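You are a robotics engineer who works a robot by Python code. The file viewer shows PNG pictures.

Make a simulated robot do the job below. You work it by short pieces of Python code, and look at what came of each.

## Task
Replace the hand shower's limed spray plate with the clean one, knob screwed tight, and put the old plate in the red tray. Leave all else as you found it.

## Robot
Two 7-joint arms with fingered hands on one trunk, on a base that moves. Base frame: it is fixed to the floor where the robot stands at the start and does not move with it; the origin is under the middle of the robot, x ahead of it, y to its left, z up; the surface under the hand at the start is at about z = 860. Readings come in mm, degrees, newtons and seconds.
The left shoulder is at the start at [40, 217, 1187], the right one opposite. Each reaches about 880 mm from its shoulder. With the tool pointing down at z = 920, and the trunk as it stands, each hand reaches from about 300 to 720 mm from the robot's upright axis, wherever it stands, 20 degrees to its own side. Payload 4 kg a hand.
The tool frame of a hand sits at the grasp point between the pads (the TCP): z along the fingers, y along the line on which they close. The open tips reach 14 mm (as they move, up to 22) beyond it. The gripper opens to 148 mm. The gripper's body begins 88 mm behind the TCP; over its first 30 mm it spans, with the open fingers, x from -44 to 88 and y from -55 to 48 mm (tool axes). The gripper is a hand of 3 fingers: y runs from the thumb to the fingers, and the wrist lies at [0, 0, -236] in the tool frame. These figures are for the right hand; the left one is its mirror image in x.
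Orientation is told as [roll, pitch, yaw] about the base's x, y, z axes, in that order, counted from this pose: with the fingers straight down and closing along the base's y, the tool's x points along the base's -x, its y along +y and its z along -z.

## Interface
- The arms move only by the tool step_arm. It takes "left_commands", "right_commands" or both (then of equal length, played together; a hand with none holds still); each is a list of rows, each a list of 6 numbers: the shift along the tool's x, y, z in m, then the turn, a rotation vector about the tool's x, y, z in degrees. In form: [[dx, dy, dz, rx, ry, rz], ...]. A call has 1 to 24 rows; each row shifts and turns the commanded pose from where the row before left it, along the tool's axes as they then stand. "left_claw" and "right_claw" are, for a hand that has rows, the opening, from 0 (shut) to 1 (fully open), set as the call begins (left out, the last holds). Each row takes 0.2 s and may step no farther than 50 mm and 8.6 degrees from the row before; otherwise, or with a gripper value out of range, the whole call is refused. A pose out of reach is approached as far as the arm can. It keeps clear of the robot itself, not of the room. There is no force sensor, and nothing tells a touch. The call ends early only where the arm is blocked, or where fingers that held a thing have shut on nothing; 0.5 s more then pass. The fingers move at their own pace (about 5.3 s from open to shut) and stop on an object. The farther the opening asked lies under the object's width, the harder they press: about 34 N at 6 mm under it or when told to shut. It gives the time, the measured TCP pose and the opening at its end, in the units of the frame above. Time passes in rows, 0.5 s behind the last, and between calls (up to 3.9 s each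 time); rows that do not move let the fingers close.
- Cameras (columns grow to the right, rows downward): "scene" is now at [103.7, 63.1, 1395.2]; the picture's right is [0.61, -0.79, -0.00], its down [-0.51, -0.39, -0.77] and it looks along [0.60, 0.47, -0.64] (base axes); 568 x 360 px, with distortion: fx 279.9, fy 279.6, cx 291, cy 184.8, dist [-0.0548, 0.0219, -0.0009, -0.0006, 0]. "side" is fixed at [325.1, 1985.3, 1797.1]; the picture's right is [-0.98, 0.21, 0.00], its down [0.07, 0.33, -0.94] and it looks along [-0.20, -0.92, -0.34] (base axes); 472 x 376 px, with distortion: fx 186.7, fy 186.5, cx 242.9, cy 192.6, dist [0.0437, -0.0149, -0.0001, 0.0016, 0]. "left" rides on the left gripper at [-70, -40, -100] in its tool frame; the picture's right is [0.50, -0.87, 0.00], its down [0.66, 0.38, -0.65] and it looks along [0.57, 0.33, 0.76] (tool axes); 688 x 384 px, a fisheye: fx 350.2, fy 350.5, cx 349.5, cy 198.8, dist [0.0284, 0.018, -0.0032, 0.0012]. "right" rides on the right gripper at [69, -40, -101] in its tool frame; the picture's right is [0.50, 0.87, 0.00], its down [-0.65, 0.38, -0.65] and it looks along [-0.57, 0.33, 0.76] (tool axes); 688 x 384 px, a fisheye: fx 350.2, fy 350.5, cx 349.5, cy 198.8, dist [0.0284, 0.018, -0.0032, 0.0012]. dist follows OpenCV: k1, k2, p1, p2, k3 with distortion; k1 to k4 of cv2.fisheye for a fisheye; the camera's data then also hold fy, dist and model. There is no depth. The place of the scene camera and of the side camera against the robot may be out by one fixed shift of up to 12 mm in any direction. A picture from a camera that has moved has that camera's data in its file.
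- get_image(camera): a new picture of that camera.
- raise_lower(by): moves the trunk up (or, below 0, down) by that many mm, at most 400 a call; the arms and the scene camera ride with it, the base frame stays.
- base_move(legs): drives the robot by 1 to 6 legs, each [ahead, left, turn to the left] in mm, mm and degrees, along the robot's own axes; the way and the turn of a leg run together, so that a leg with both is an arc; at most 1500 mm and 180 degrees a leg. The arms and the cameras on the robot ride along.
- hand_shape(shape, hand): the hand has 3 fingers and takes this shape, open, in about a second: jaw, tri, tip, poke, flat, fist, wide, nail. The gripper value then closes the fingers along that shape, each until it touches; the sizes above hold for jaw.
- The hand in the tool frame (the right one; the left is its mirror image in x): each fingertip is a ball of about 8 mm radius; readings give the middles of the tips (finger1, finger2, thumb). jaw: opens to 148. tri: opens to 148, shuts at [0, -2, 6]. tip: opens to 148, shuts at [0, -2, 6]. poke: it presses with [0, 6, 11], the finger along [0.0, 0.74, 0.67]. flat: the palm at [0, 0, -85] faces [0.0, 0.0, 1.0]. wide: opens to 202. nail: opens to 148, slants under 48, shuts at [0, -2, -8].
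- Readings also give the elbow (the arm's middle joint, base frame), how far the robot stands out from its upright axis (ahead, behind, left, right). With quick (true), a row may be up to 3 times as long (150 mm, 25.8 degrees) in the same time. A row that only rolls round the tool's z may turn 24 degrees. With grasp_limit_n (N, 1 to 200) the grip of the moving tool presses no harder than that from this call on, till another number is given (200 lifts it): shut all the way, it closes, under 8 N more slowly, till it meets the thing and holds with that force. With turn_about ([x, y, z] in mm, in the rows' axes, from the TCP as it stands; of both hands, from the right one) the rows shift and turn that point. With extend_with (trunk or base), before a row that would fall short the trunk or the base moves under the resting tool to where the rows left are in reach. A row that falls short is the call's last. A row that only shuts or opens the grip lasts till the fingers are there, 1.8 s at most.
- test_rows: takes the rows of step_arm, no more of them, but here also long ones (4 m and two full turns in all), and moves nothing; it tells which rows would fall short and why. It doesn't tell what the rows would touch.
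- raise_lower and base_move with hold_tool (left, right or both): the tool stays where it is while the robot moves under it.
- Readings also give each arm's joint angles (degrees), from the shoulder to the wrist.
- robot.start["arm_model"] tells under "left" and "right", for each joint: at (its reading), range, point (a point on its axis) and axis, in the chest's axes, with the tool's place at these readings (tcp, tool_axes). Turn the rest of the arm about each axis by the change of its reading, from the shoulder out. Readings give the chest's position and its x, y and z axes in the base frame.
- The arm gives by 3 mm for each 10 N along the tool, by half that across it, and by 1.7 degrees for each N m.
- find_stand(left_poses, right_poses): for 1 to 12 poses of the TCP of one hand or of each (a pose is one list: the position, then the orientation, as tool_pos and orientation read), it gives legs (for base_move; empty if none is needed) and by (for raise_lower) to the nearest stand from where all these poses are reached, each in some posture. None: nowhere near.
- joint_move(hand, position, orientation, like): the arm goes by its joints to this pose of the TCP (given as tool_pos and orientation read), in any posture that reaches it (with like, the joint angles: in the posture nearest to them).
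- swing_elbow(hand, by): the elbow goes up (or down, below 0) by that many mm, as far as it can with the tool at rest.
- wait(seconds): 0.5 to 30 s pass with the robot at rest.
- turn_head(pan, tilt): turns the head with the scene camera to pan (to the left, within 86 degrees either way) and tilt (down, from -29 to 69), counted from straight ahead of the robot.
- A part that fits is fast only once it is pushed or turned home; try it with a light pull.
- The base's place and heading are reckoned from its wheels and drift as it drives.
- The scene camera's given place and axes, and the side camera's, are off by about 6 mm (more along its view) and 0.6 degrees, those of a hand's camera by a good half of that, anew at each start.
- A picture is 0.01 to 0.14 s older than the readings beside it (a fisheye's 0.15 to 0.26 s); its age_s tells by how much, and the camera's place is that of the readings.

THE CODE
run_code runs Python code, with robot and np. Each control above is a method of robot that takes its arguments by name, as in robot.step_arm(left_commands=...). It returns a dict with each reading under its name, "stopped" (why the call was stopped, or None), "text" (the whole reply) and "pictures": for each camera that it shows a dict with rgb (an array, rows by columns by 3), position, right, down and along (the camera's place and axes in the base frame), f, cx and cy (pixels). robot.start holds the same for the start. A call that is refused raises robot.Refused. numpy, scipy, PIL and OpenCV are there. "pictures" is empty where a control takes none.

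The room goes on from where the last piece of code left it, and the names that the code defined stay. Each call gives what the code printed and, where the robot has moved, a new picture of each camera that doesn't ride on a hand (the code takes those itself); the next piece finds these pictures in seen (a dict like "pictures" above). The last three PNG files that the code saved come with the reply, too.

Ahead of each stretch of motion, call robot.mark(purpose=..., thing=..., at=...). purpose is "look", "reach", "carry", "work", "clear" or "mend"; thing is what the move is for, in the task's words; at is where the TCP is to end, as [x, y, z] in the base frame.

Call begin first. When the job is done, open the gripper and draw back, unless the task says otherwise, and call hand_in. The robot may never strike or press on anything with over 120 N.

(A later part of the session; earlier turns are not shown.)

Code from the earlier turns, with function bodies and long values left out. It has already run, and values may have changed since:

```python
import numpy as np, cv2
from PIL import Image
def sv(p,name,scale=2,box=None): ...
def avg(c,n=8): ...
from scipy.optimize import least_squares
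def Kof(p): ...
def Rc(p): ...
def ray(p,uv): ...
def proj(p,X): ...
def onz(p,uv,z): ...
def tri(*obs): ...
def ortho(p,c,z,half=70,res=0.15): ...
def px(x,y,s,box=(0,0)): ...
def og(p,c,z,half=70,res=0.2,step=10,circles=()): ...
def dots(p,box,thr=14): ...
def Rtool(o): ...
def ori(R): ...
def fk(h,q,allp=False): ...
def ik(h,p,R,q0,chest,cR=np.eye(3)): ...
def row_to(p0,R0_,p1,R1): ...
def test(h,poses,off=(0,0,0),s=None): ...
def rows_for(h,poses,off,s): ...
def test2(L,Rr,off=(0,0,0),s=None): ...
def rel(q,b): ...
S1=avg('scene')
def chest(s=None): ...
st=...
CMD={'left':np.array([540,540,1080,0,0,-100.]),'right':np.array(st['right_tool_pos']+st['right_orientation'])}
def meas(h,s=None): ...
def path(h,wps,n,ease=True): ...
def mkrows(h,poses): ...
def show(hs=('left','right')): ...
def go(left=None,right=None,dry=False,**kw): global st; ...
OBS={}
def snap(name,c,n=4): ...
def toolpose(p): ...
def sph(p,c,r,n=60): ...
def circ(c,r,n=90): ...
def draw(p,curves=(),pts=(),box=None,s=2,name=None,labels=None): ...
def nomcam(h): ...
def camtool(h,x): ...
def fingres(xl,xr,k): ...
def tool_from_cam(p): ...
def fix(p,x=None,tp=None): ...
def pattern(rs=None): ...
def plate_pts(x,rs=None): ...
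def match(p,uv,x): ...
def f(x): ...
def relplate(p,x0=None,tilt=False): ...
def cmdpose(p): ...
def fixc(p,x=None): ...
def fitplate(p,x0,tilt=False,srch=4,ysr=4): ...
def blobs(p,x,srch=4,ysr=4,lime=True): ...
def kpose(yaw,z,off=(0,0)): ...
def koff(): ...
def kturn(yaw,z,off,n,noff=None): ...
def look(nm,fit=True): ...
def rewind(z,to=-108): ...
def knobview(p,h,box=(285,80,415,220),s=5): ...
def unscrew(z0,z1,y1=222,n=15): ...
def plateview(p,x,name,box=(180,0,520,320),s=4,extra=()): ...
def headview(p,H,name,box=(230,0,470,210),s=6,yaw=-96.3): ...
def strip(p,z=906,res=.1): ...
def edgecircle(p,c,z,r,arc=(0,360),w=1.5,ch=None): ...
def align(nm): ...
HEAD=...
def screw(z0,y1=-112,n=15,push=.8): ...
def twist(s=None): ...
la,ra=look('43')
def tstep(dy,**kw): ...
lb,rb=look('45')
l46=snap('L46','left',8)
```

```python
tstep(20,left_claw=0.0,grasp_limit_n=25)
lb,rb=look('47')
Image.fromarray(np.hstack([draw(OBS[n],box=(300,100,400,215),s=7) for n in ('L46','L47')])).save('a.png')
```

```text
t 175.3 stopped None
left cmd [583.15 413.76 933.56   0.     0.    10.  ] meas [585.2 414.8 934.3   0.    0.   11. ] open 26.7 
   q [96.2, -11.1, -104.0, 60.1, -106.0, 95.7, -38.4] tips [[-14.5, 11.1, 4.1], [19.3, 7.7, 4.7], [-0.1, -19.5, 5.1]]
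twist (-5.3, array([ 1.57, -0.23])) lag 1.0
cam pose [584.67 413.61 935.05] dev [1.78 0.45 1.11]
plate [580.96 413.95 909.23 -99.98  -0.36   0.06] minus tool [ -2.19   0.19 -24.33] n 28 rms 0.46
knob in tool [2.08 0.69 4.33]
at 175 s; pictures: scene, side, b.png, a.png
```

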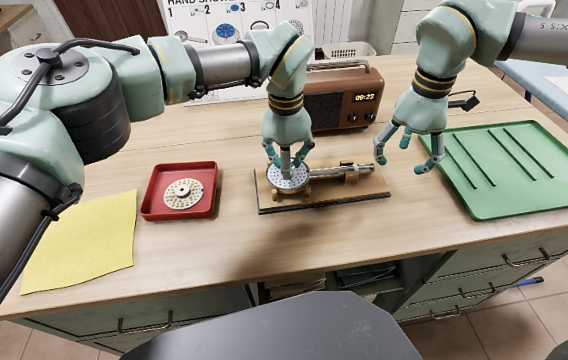

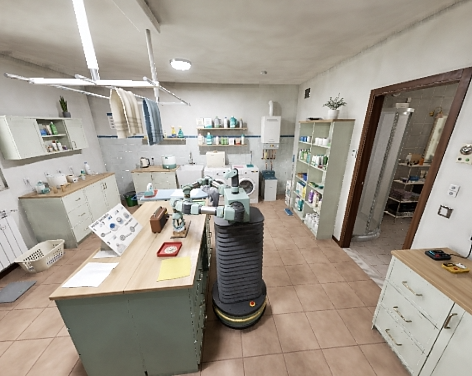

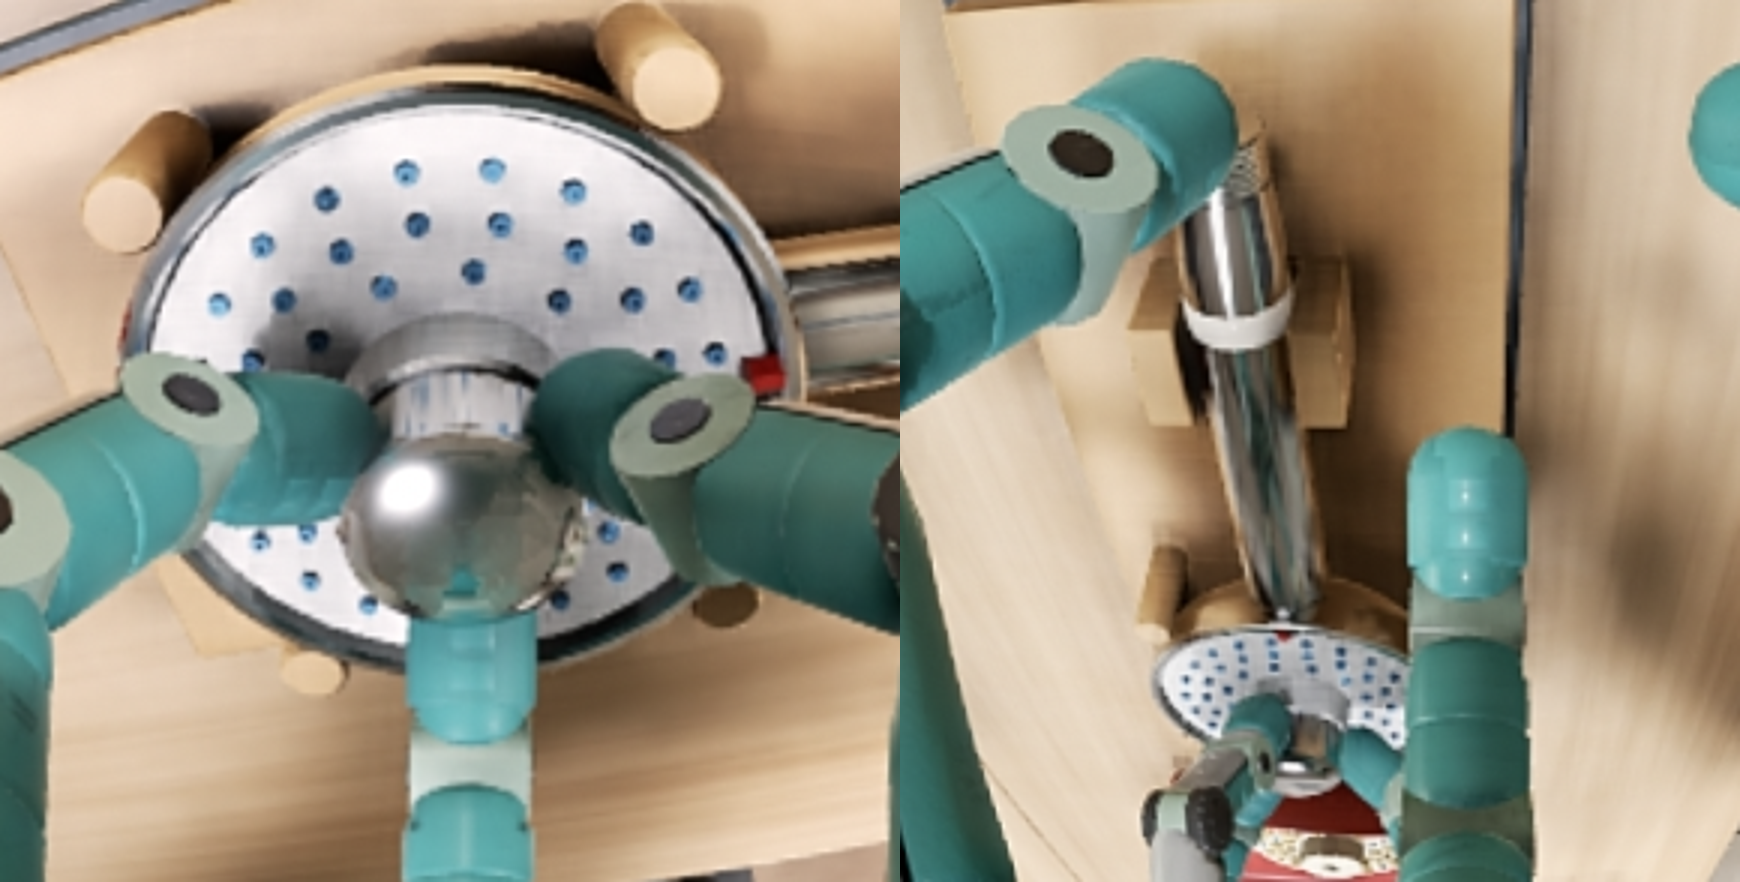

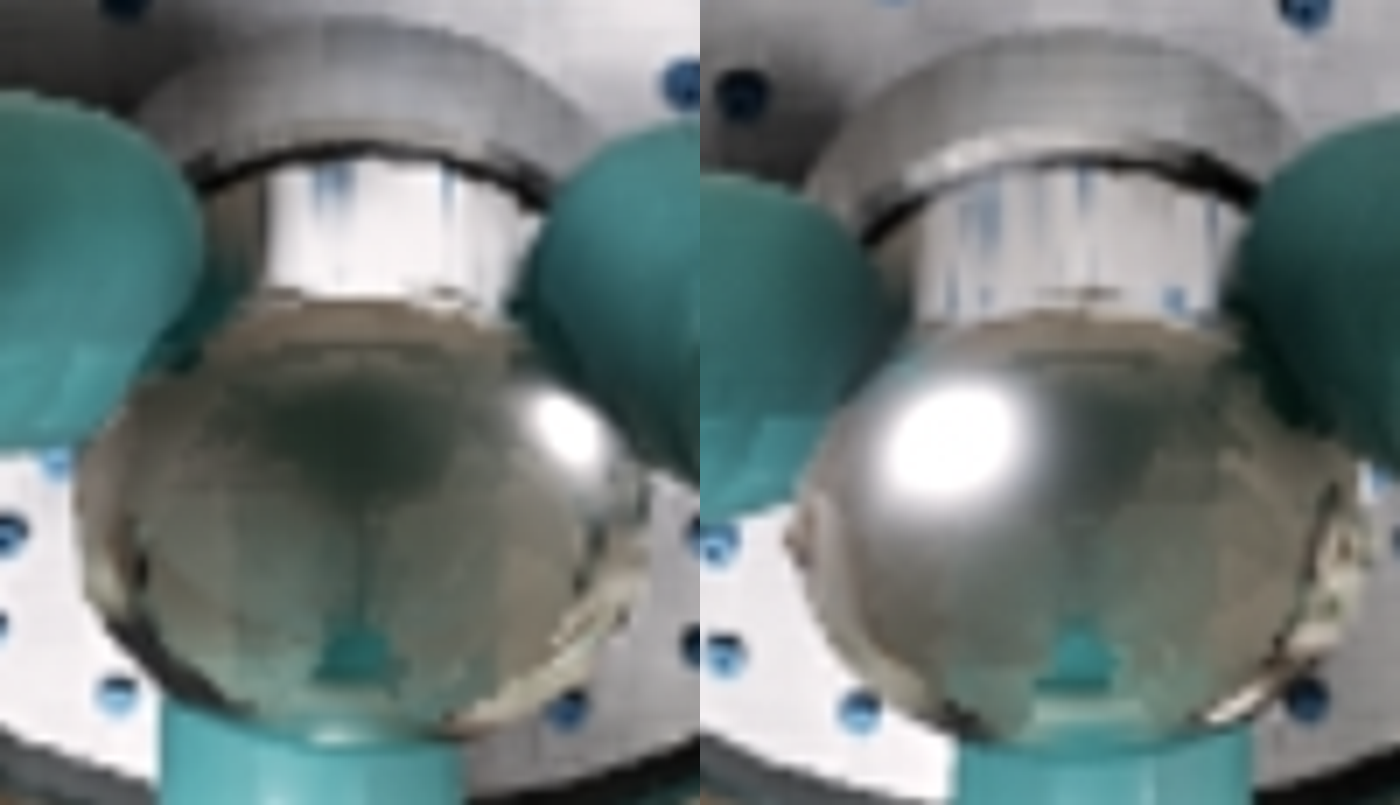

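```python
c=CMD['left'].copy()
go([c+[.15*i,0,0,0,0,-6*i] for i in (1,2,3)]);print('twist',twist())
lb,rb=look('48')
Image.fromarray(np.hstack([draw(OBS[n],box=(300,100,400,215),s=7) for n in ('L47','L48')])).save('a.png')
```

```text
t 176.7 stopped None
left cmd [583.6  413.76 933.56   0.     0.    -8.  ] meas [583.7 409.4 935.3   0.1  -0.4  -8.2] open 9.3 
   q [97.0, -11.7, -105.1, 59.8, -104.6, 94.6, -57.1] tips [[-9.6, -10.2, -3.3], [-14.7, 5.7, -10.9], [0.3, -12.4, 3.6]]
twist (80.7, array([-8.  , -5.63]))
cam pose [585.57 409.15 934.9 ] dev [ 1.04 -4.49  1.54]
plate [579.82 421.47 910.1  -98.03  -1.98  -0.07] minus tool [ -3.78   7.71 -23.46] n 18 rms 0.56
knob in tool [4.93 7.79 3.46]
at 177 s; pictures: scene, side, b.png, a.png
```

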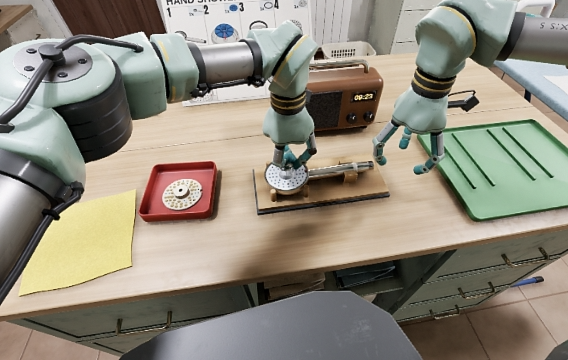

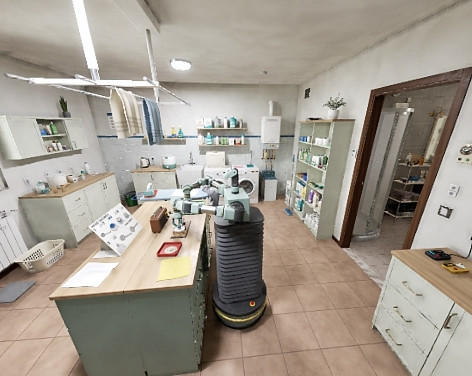

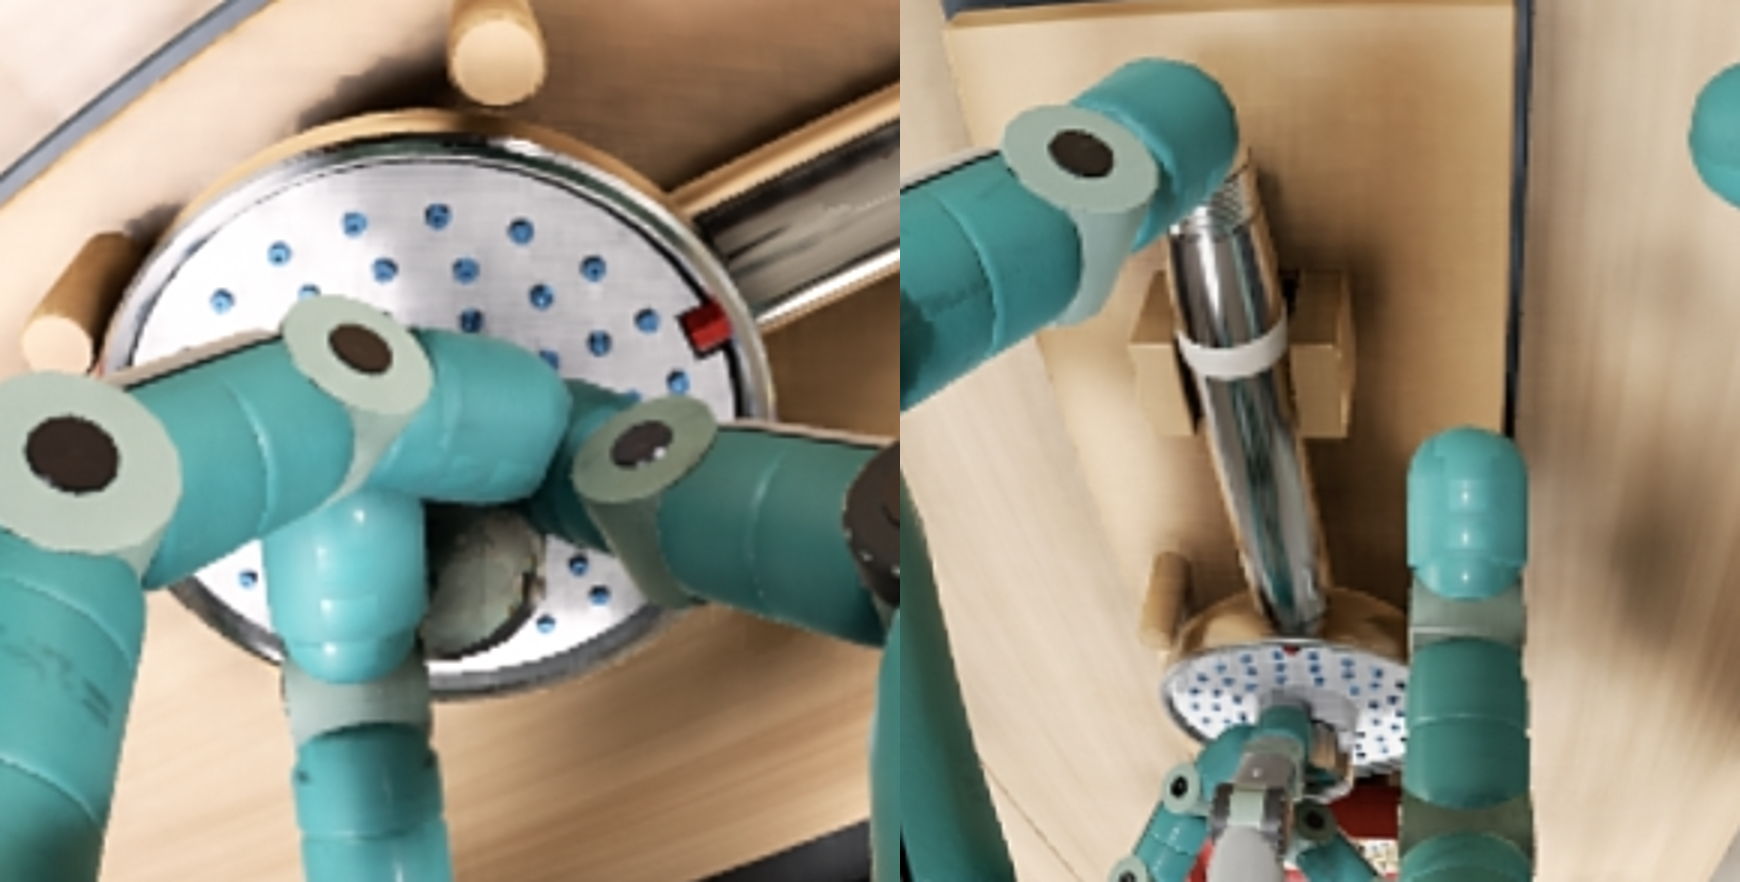

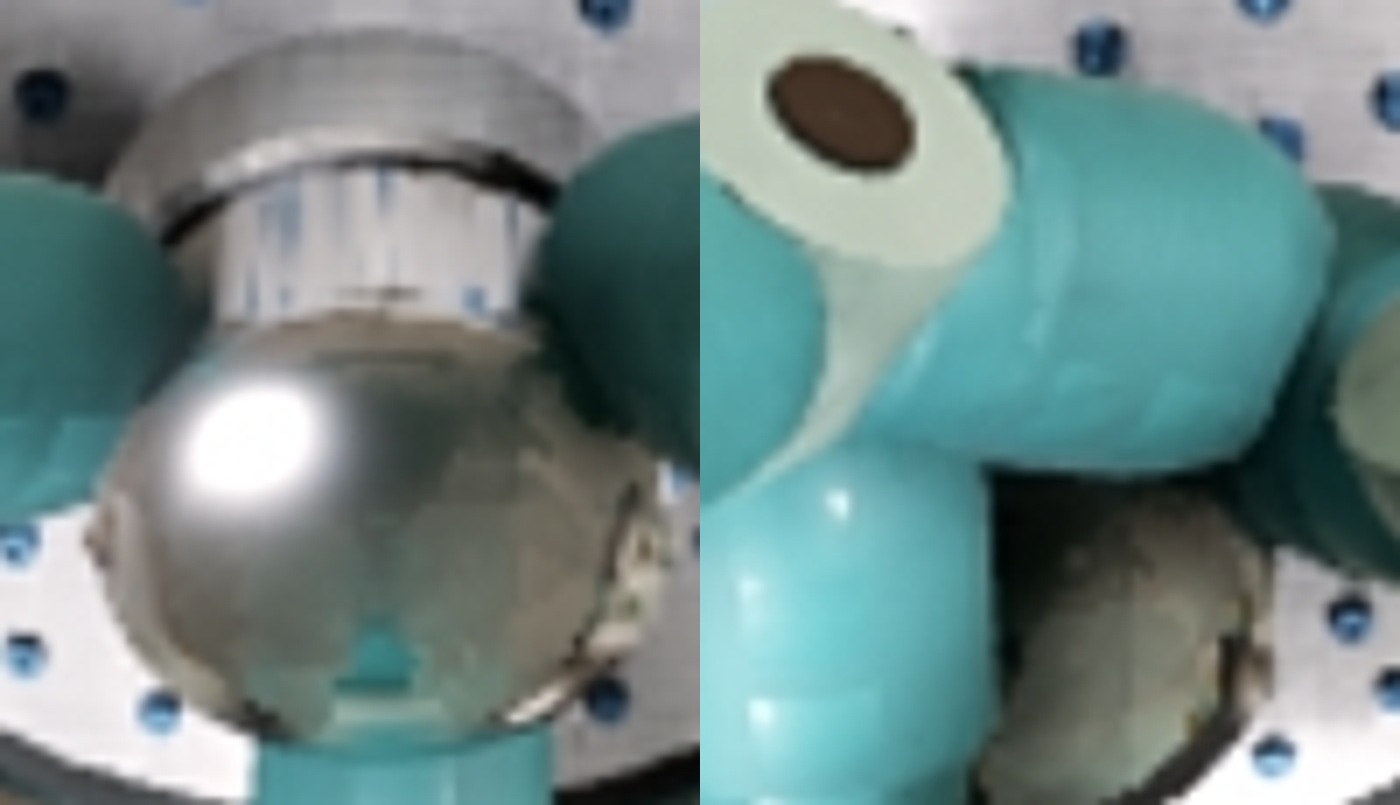

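```python
robot.mark(purpose='clear',thing='knob',at=[583.6,413,950])
c=CMD['left'].copy()
go([c+[0,-1,z,0,0,0] for z in (0,0.5,1.5,3,5,8,12,15)],left_claw=0.42)
lb,rb=look('49')
Image.fromarray(np.hstack([draw(OBS['L47'],box=(300,100,400,215),s=7),draw(lb,box=(300,80,400,195),s=7)])).save('a.png')
S4=avg('scene');Image.fromarray(np.vstack([draw(p,box=(235,140,410,225),s=7) for p in (S1,S4)])).save('c.png')
```

```text
t 178.8 stopped None
left cmd [583.6  412.76 948.56   0.     0.    -8.  ] meas [583.3 413.4 948.8   0.3   0.2  -7.8] open 60.9 
   q [98.3, -11.6, -104.9, 59.8, -103.7, 96.0, -57.8] tips [[-32.9, 19.5, 6.3], [33.6, 19.9, 6.4], [0.3, -38.6, 5.5]]
cam pose [582.63 412.27 948.73] dev [-0.64  0.08  0.2 ]
plate [580.08 415.69 910.98 -97.84  -0.1    0.24] minus tool [ -3.52   2.93 -37.58] n 41 rms 0.23
knob in tool [ 3.81  2.46 17.58]
at 179 s; pictures: scene, side, b.png, a.png, c.png
```

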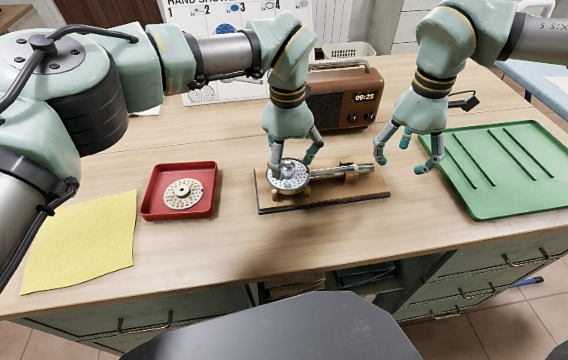

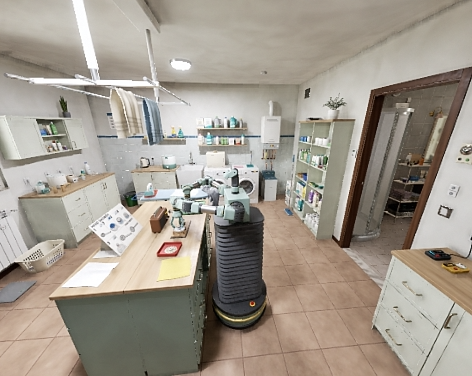

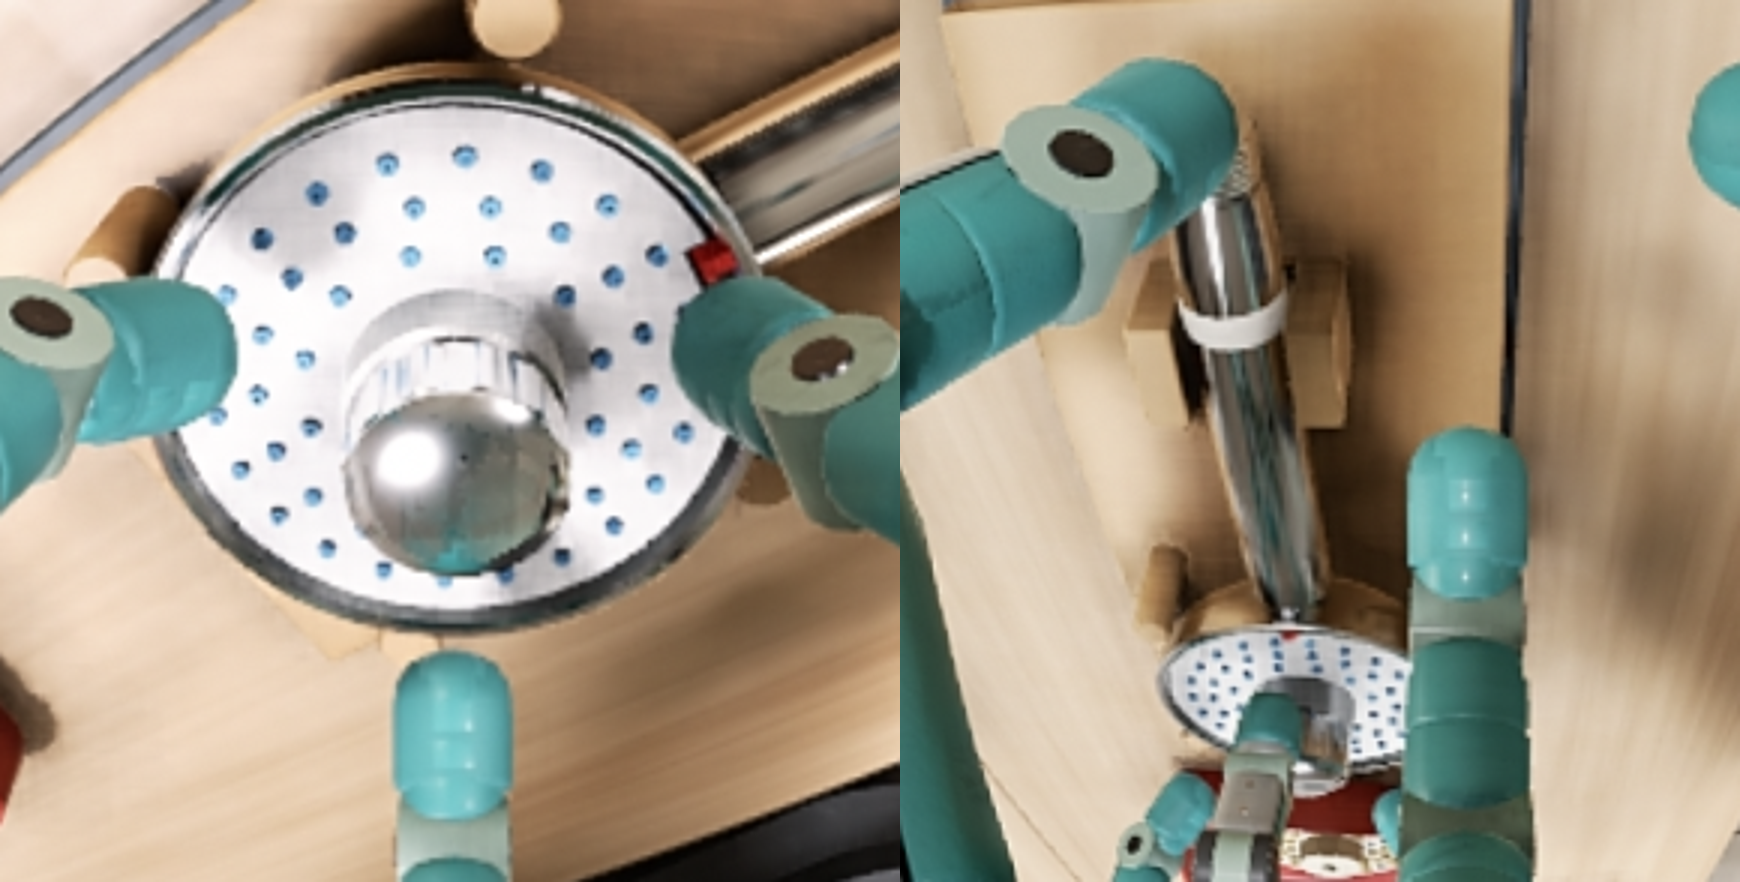

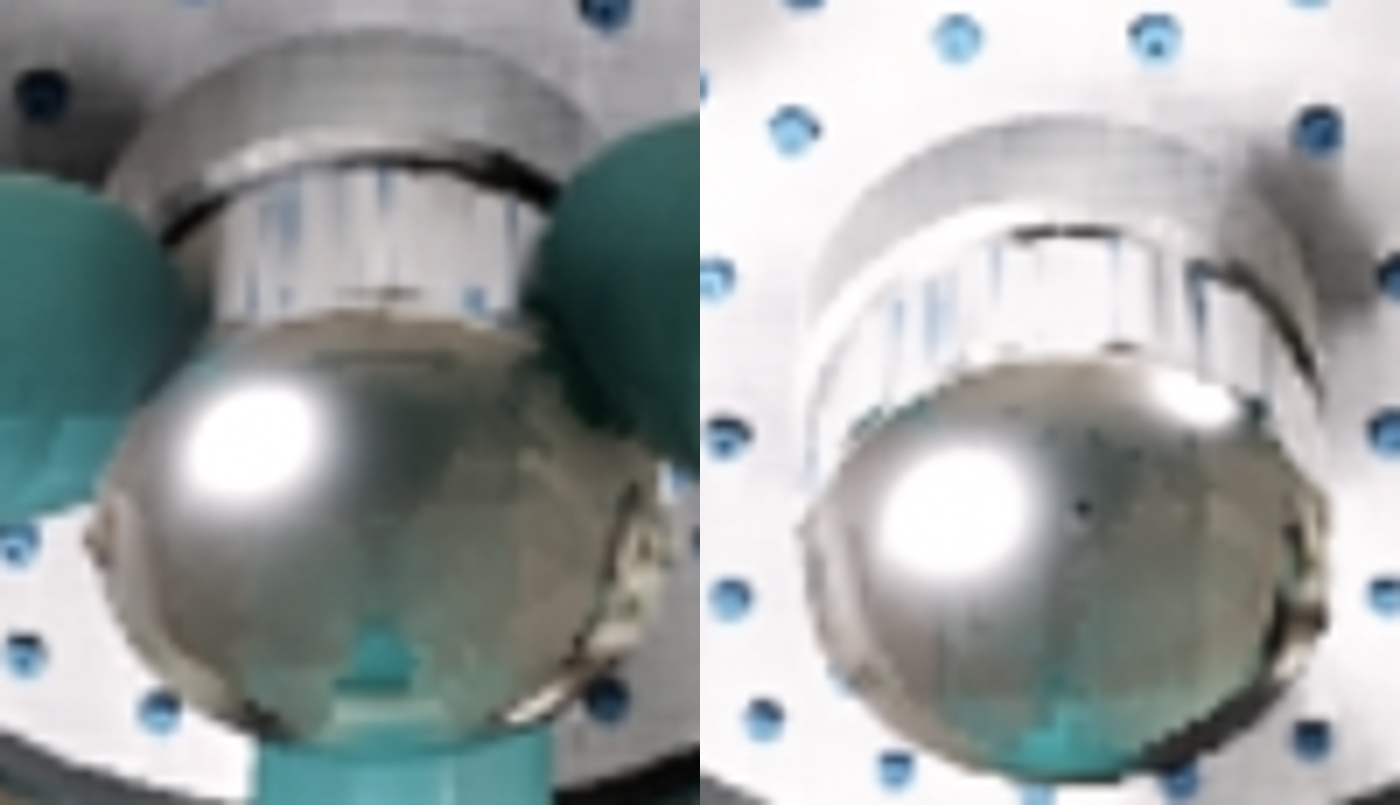

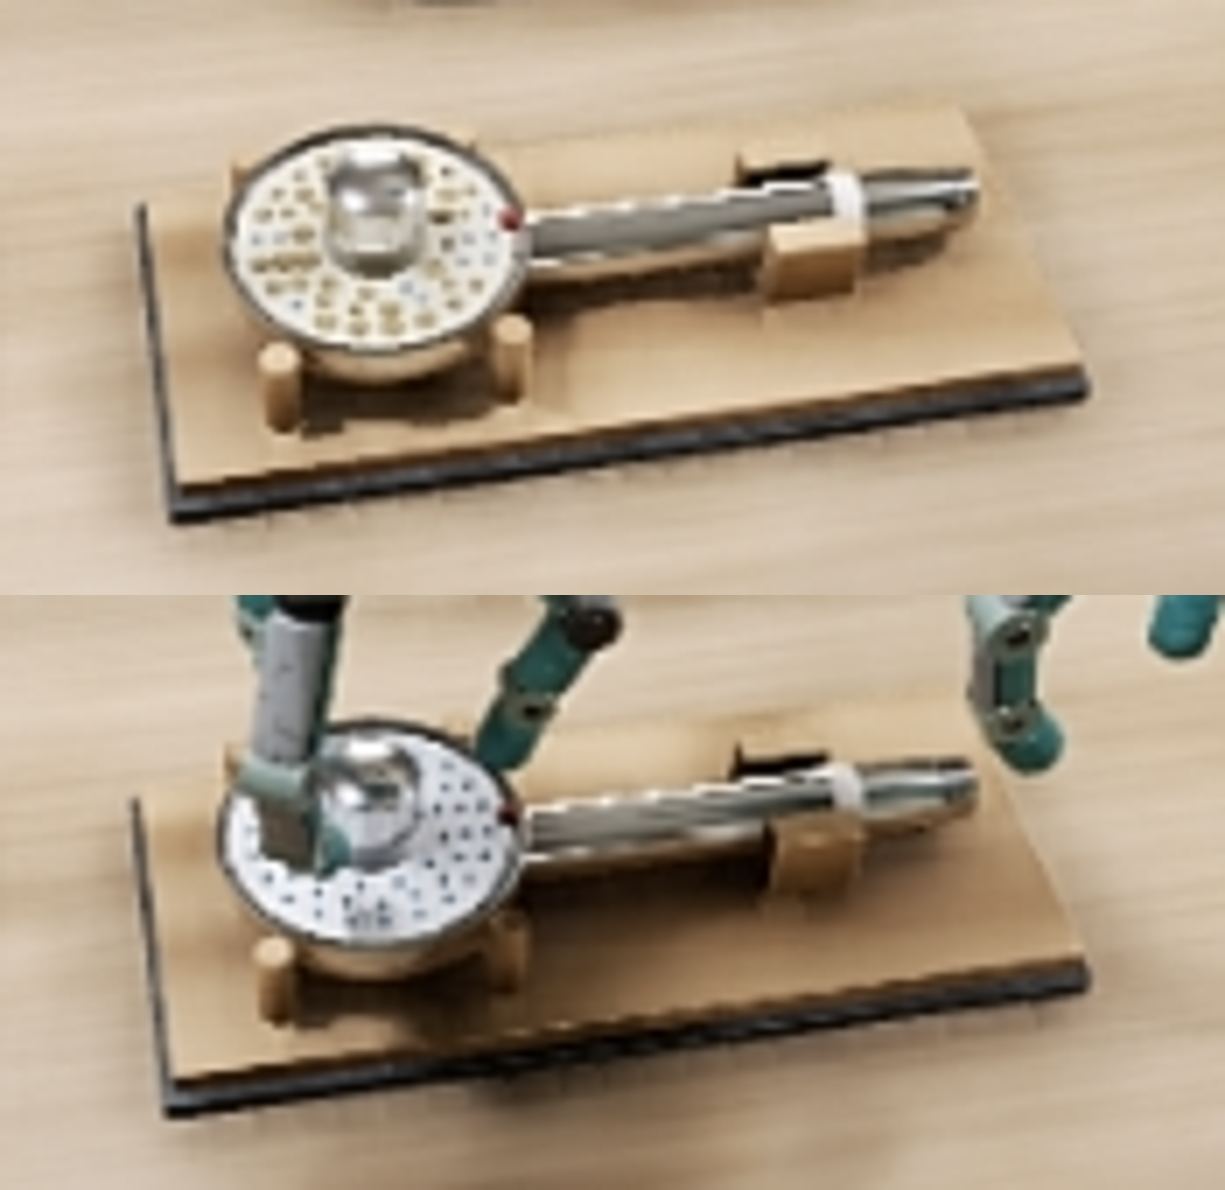

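```python
L50=snap('L50','left',8);fitplate(L50,OBS['L49']['fit'],True)
def orient_view(p,z=0,half=56,res=.2):
    x=p['fit'];q=fixc(p);d=x[:2]-q['position'][:2];D_=np.linalg.norm(d);u=d/D_;v=np.array([u[1],-u[0]])
    n=int(2*half/res);g=(np.arange(n)-n/2+.5)*res
    XY=x[:2]+g[:,None,None]*u-g[None,:,None]*v
    uv=proj(q,np.c_[XY.reshape(-1,2),np.full(n*n,x[2]+z)]).reshape(n,n,2).astype(np.float32)
    im=cv2.remap(q['rgb'],uv[...,0],uv[...,1],cv2.INTER_CUBIC)
    for r in (44.5,49.5): cv2.circle(im,(int((n/2-.5)*16),)*2,int(r/res*16),(255,0,255),1,cv2.LINE_AA,4)
    return im
def bluefit(p):
    x=p['fit'][:4].copy();q=fixc(p);i,uv=blobs(p,x,.5,0,lime=False)
    s=least_squares(lambda x:(proj(q,plate_pts(x)[i])-uv).ravel(),x,loss='soft_l1',f_scale=.3);o=dict(p);o['fit']=s.x;return o
ims=[]
for n in ('L2','L3','L15','L34','L43','L50'):
    p=bluefit(OBS[n]);ims.append(orient_view(p));e=edgecircle(p,p['fit'][:2],p['fit'][2],49.5,w=1.2)
    print(n,p['fit'],'rim',e[:2]-p['fit'][:2],e[2].round(2))
Image.fromarray(np.vstack([np.hstack(ims[:3]),np.hstack(ims[3:])])).save('a.png')
def kv(p):
    p=bluefit(p);c=proj(fixc(p),p['fit'][:3]+[0,0,14]).round().astype(int);return knobview(p,-.5,box=(c[0]-50,c[1]-58,c[0]+50,c[1]+58),s=7)
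Image.fromarray(np.hstack([kv(OBS[n]) for n in ('L3','L50')])).save('b.png')
```

```text
plate [580.08 415.69 911.01 -97.85  -0.06   0.23] minus tool [ -3.52   2.93 -37.55] n 41 rms 0.22
L2 [582.65 414.49 909.68 -96.3 ] rim [0.15 0.21] 49.21
L3 [582.16 414.43 908.37 -96.27] rim [0.37 0.32] 49.19
L15 [583.18 416.66 910.7  -96.6 ] rim [0.26 0.33] 49.2
L34 [584.41 416.02 909.43 -95.92] rim [0.17 0.32] 49.27
L43 [584.98 413.82 910.73 -96.56] rim [0.51 0.13] 49.3
L50 [580.11 415.66 911.05 -97.89] rim [-1.03  0.12] 49.23
at 179 s; pictures: a.png, b.png
```

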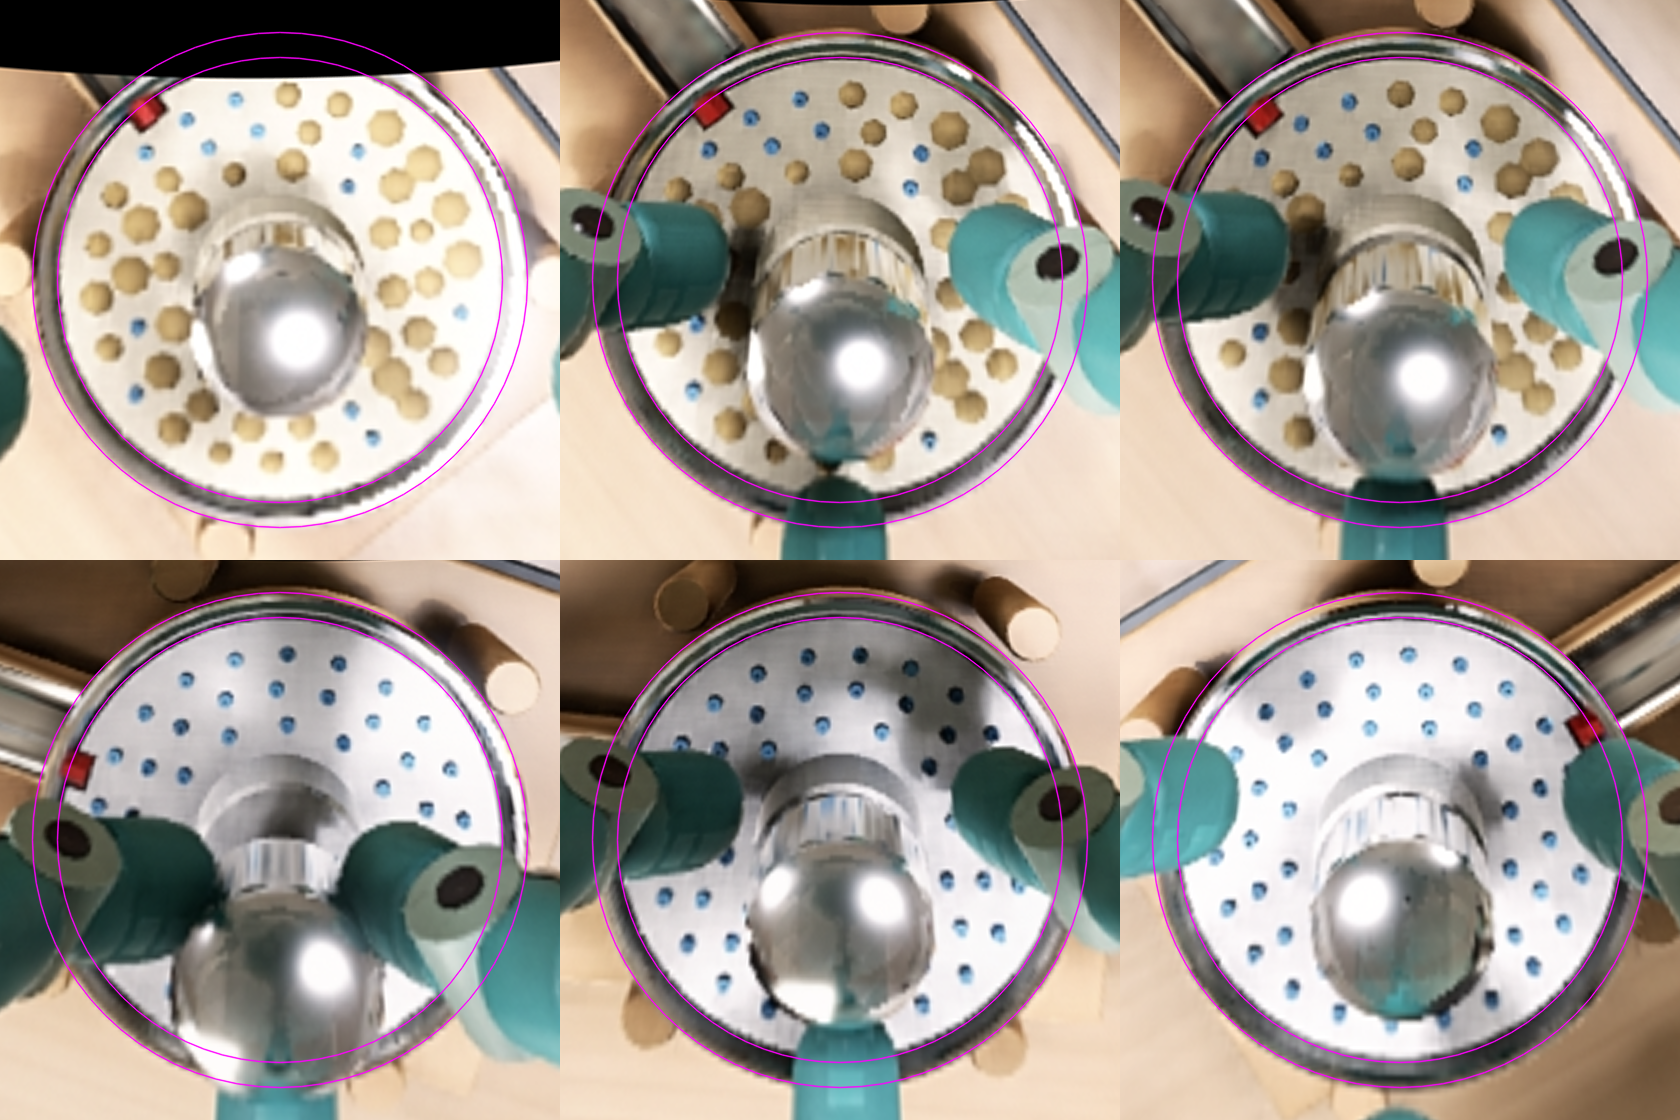

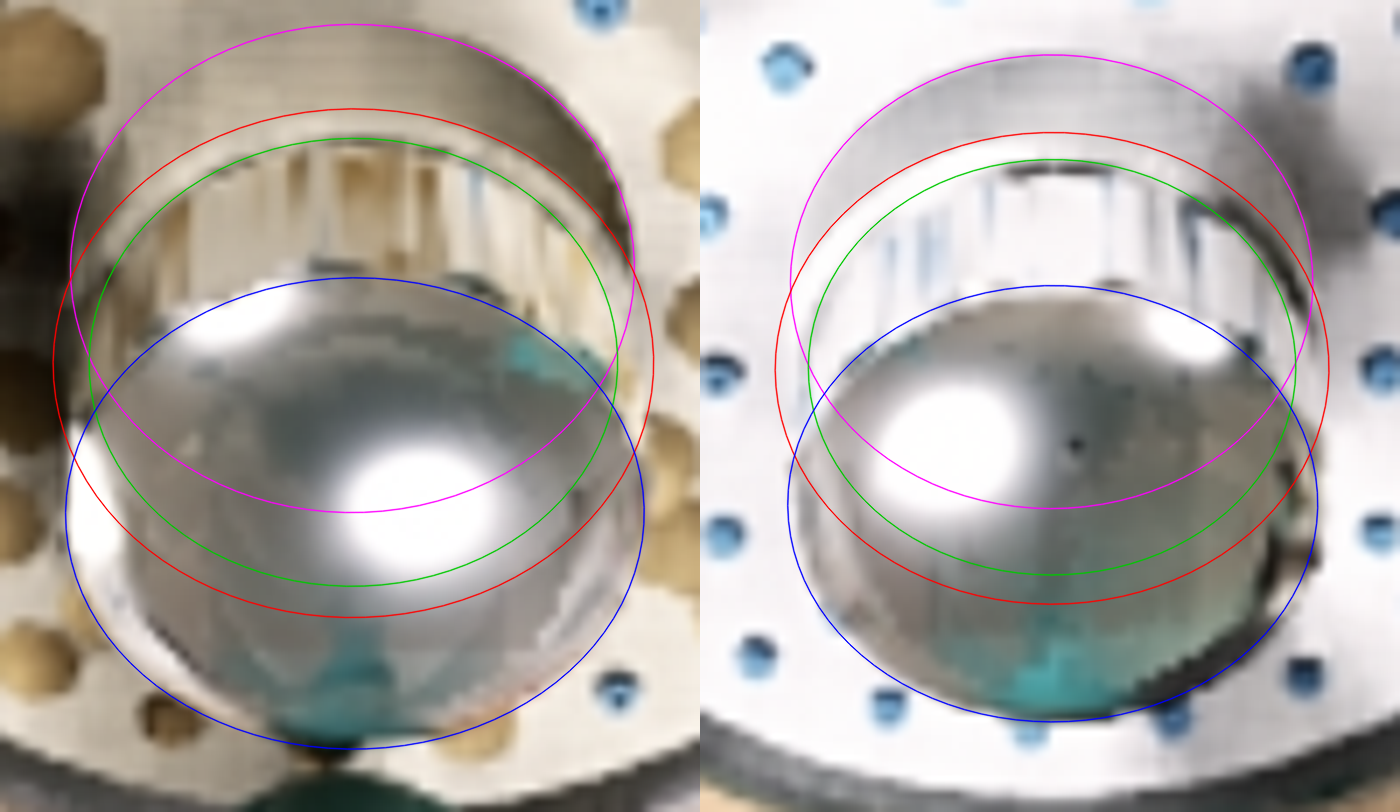

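```python
robot.mark(purpose='clear',thing='hand shower',at=[490,600,1070])
c=CMD['left'].copy()
pl=path('left',[[578,422,990,0,0,-8],[490,600,1070,0,0,-8]],14)
pr=path('right',[[465,130,1050,0,0,54]],14)
t=go(pl,pr,dry=True);print(t)
if t.startswith('every'):
    go(pl,pr,left_claw=1.0,right_claw=1.0)
    S6=avg('scene');Image.fromarray(np.vstack([draw(p,box=(0,0,568,300),s=2.5) for p in (S1,S6)])).save('a.png')
    draw(snap('L51','left'),name='b.png');draw(S6,box=(235,140,410,225),s=8,name='c.png')
```

```text
every row is in reach
t 182.3 stopped None
left cmd [ 490.  600. 1070.    0.    0.   -8.] meas [ 489.7  599.6 1071.1    0.2    0.1   -7.8] open 145.6 
   q [112.7, 22.2, -96.7, 108.4, -102.1, 103.6, -46.1] tips [[-70.2, 40.7, 5.9], [71.3, 41.2, 6.2], [0.1, -80.9, 5.3]]
right cmd [ 465.  130. 1050.    0.    0.   54.] meas [ 465.1  128.9 1050.7    0.1   -0.2   54. ] open 147.4 
   q [123.1, 72.8, -111.7, 110.5, -117.6, 118.2, 32.5] tips [[70.5, 40.8, 6.0], [-71.4, 40.5, 6.1], [-0.1, -81.6, 6.0]]
at 182 s; pictures: scene, side, a.png, b.png, c.png
```

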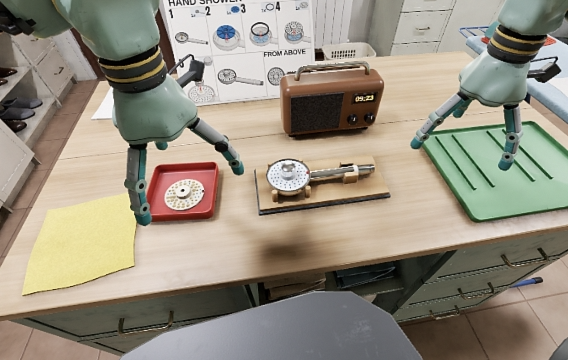

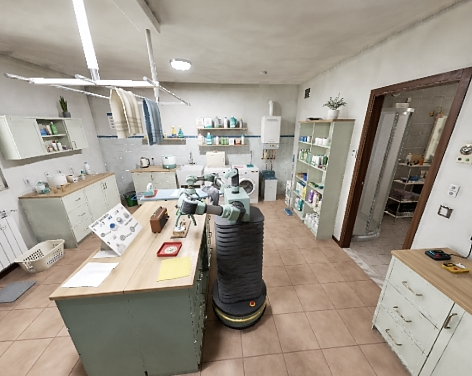

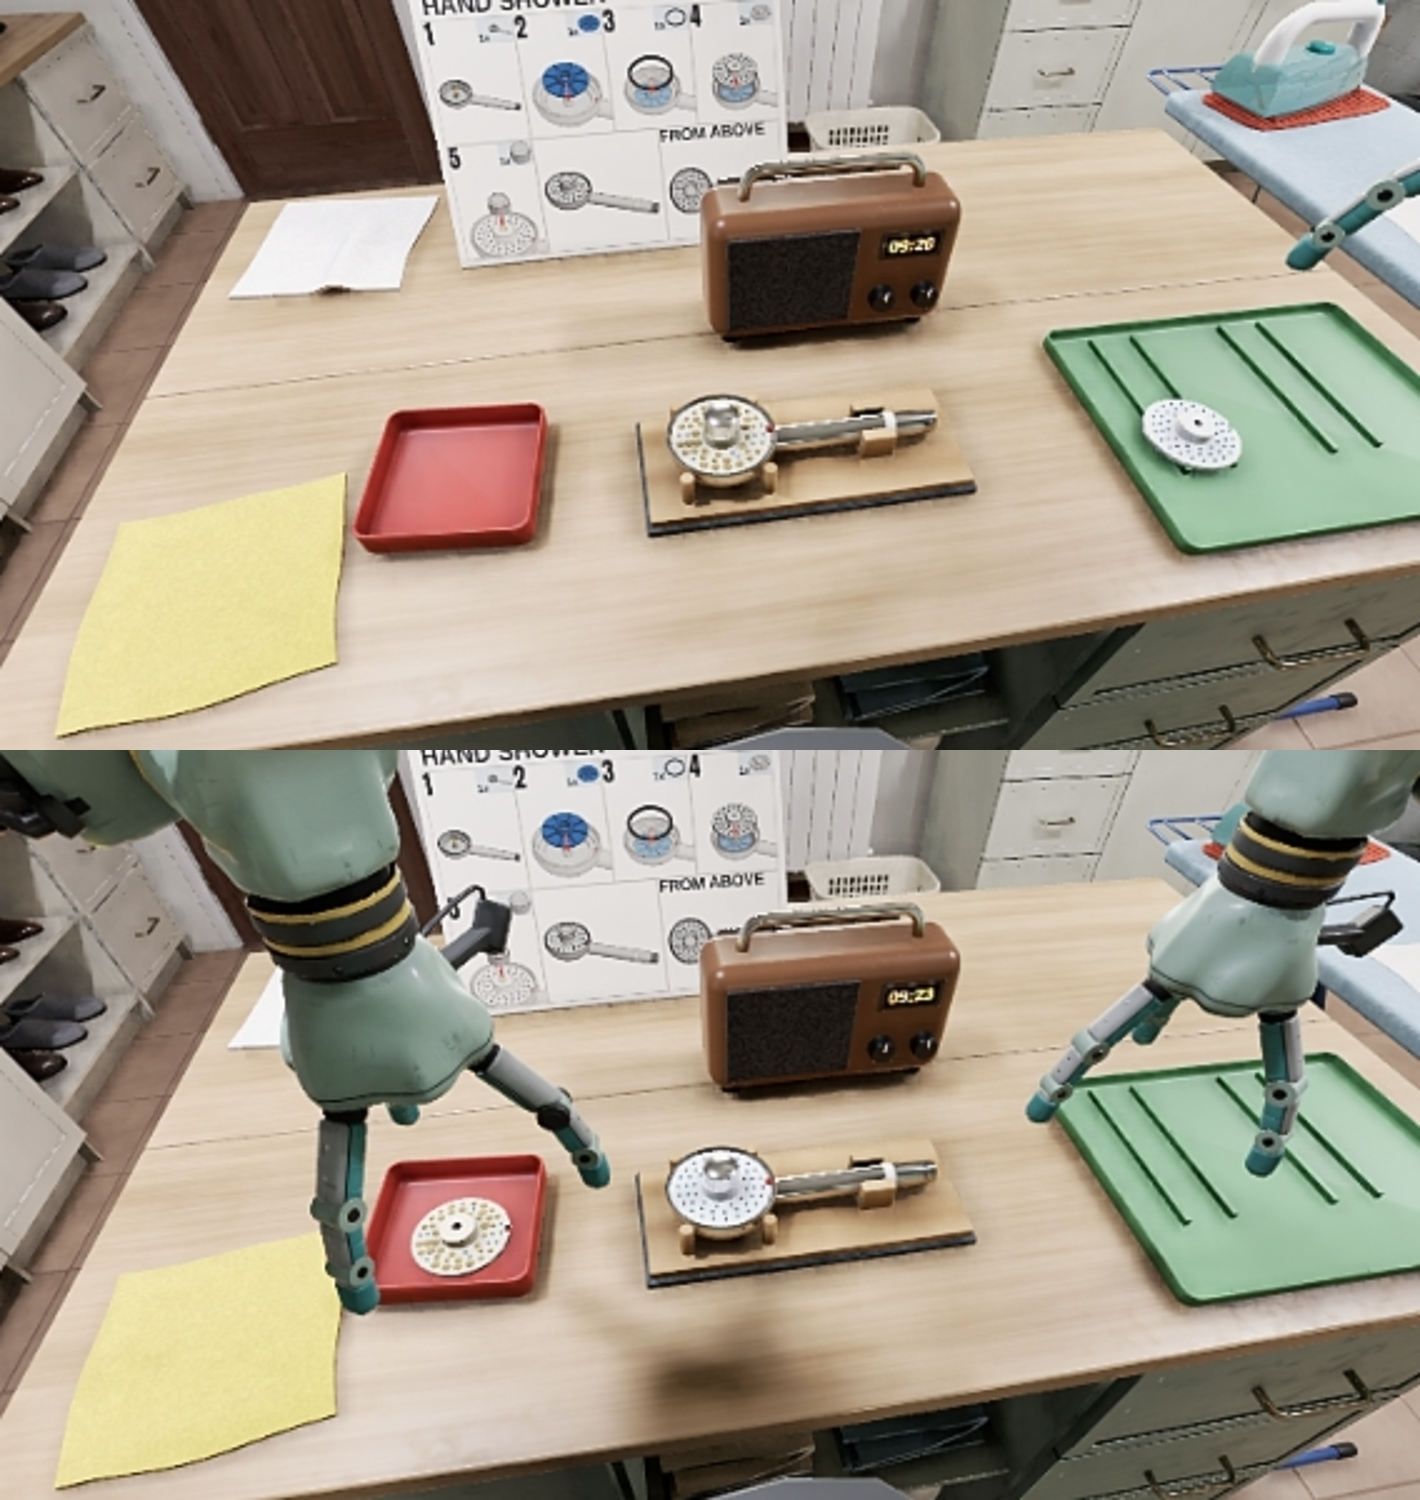

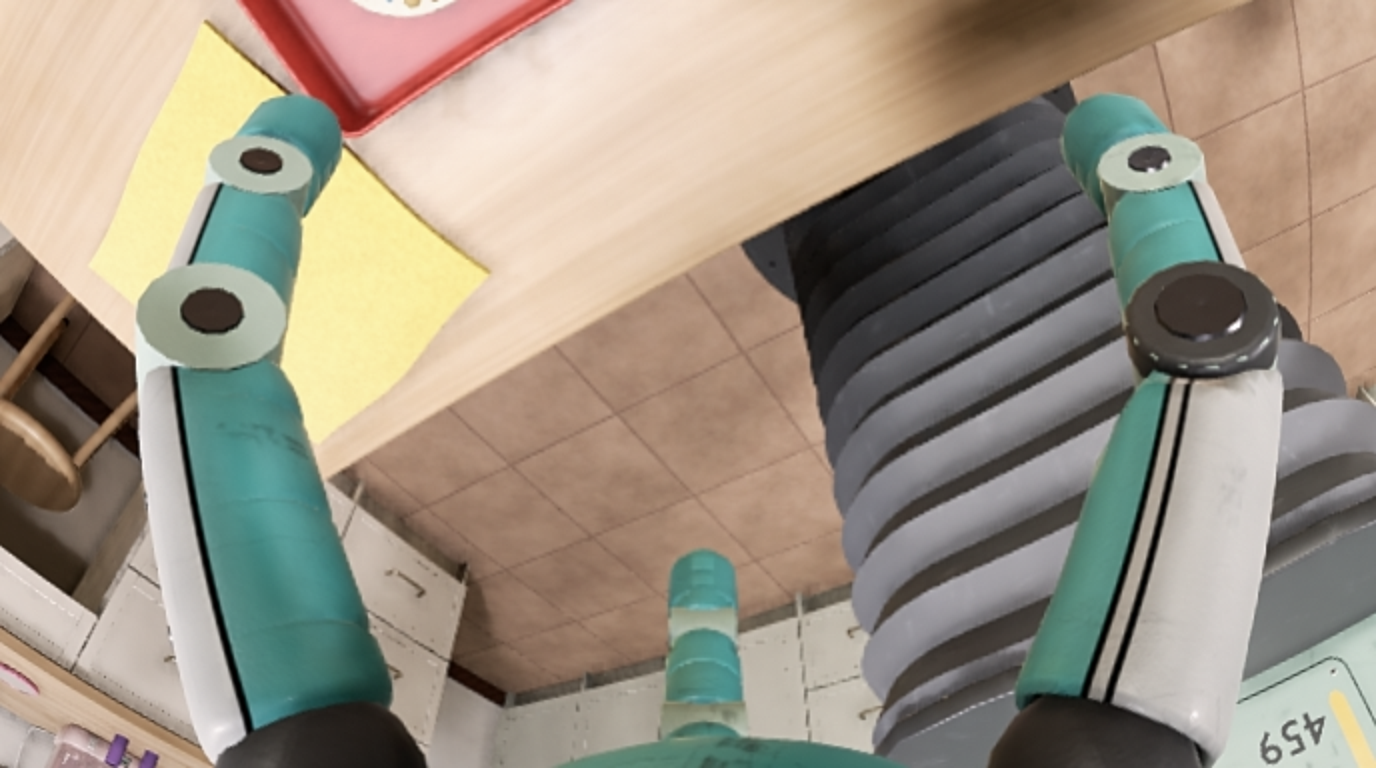

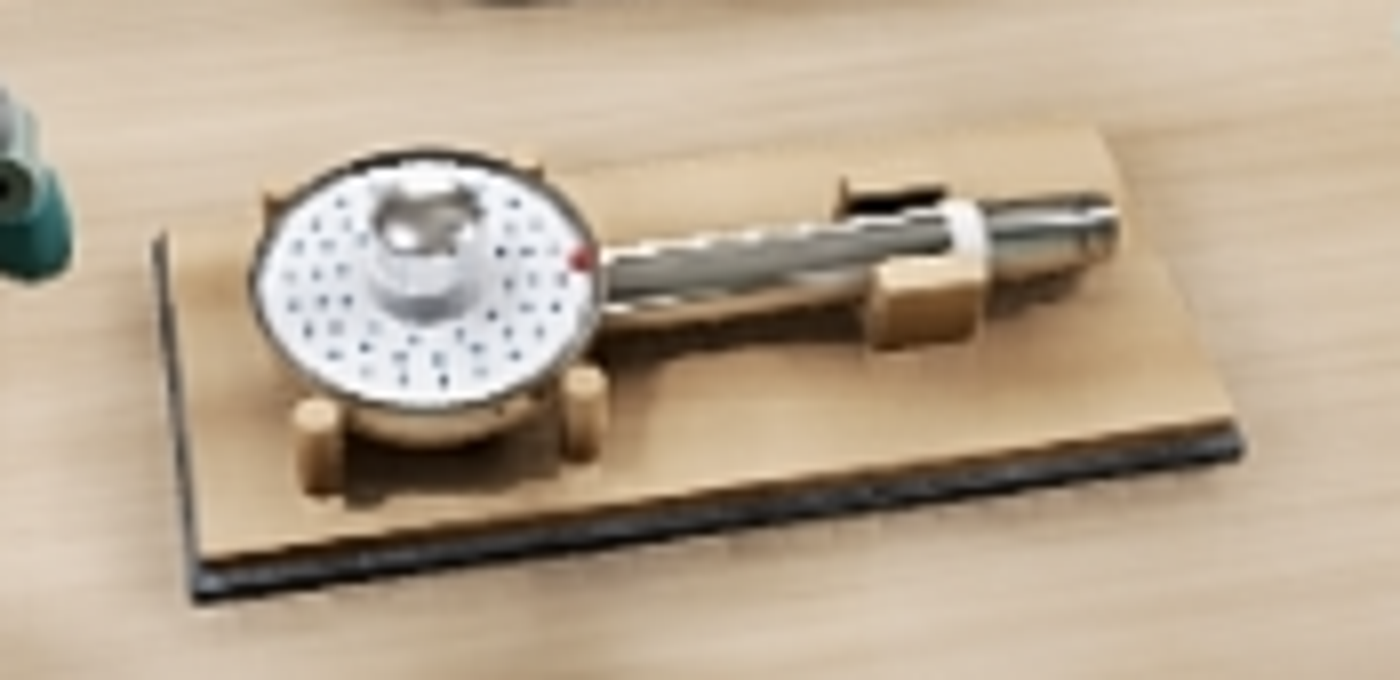

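Request:
hand_in()

```text
Handed in.
```

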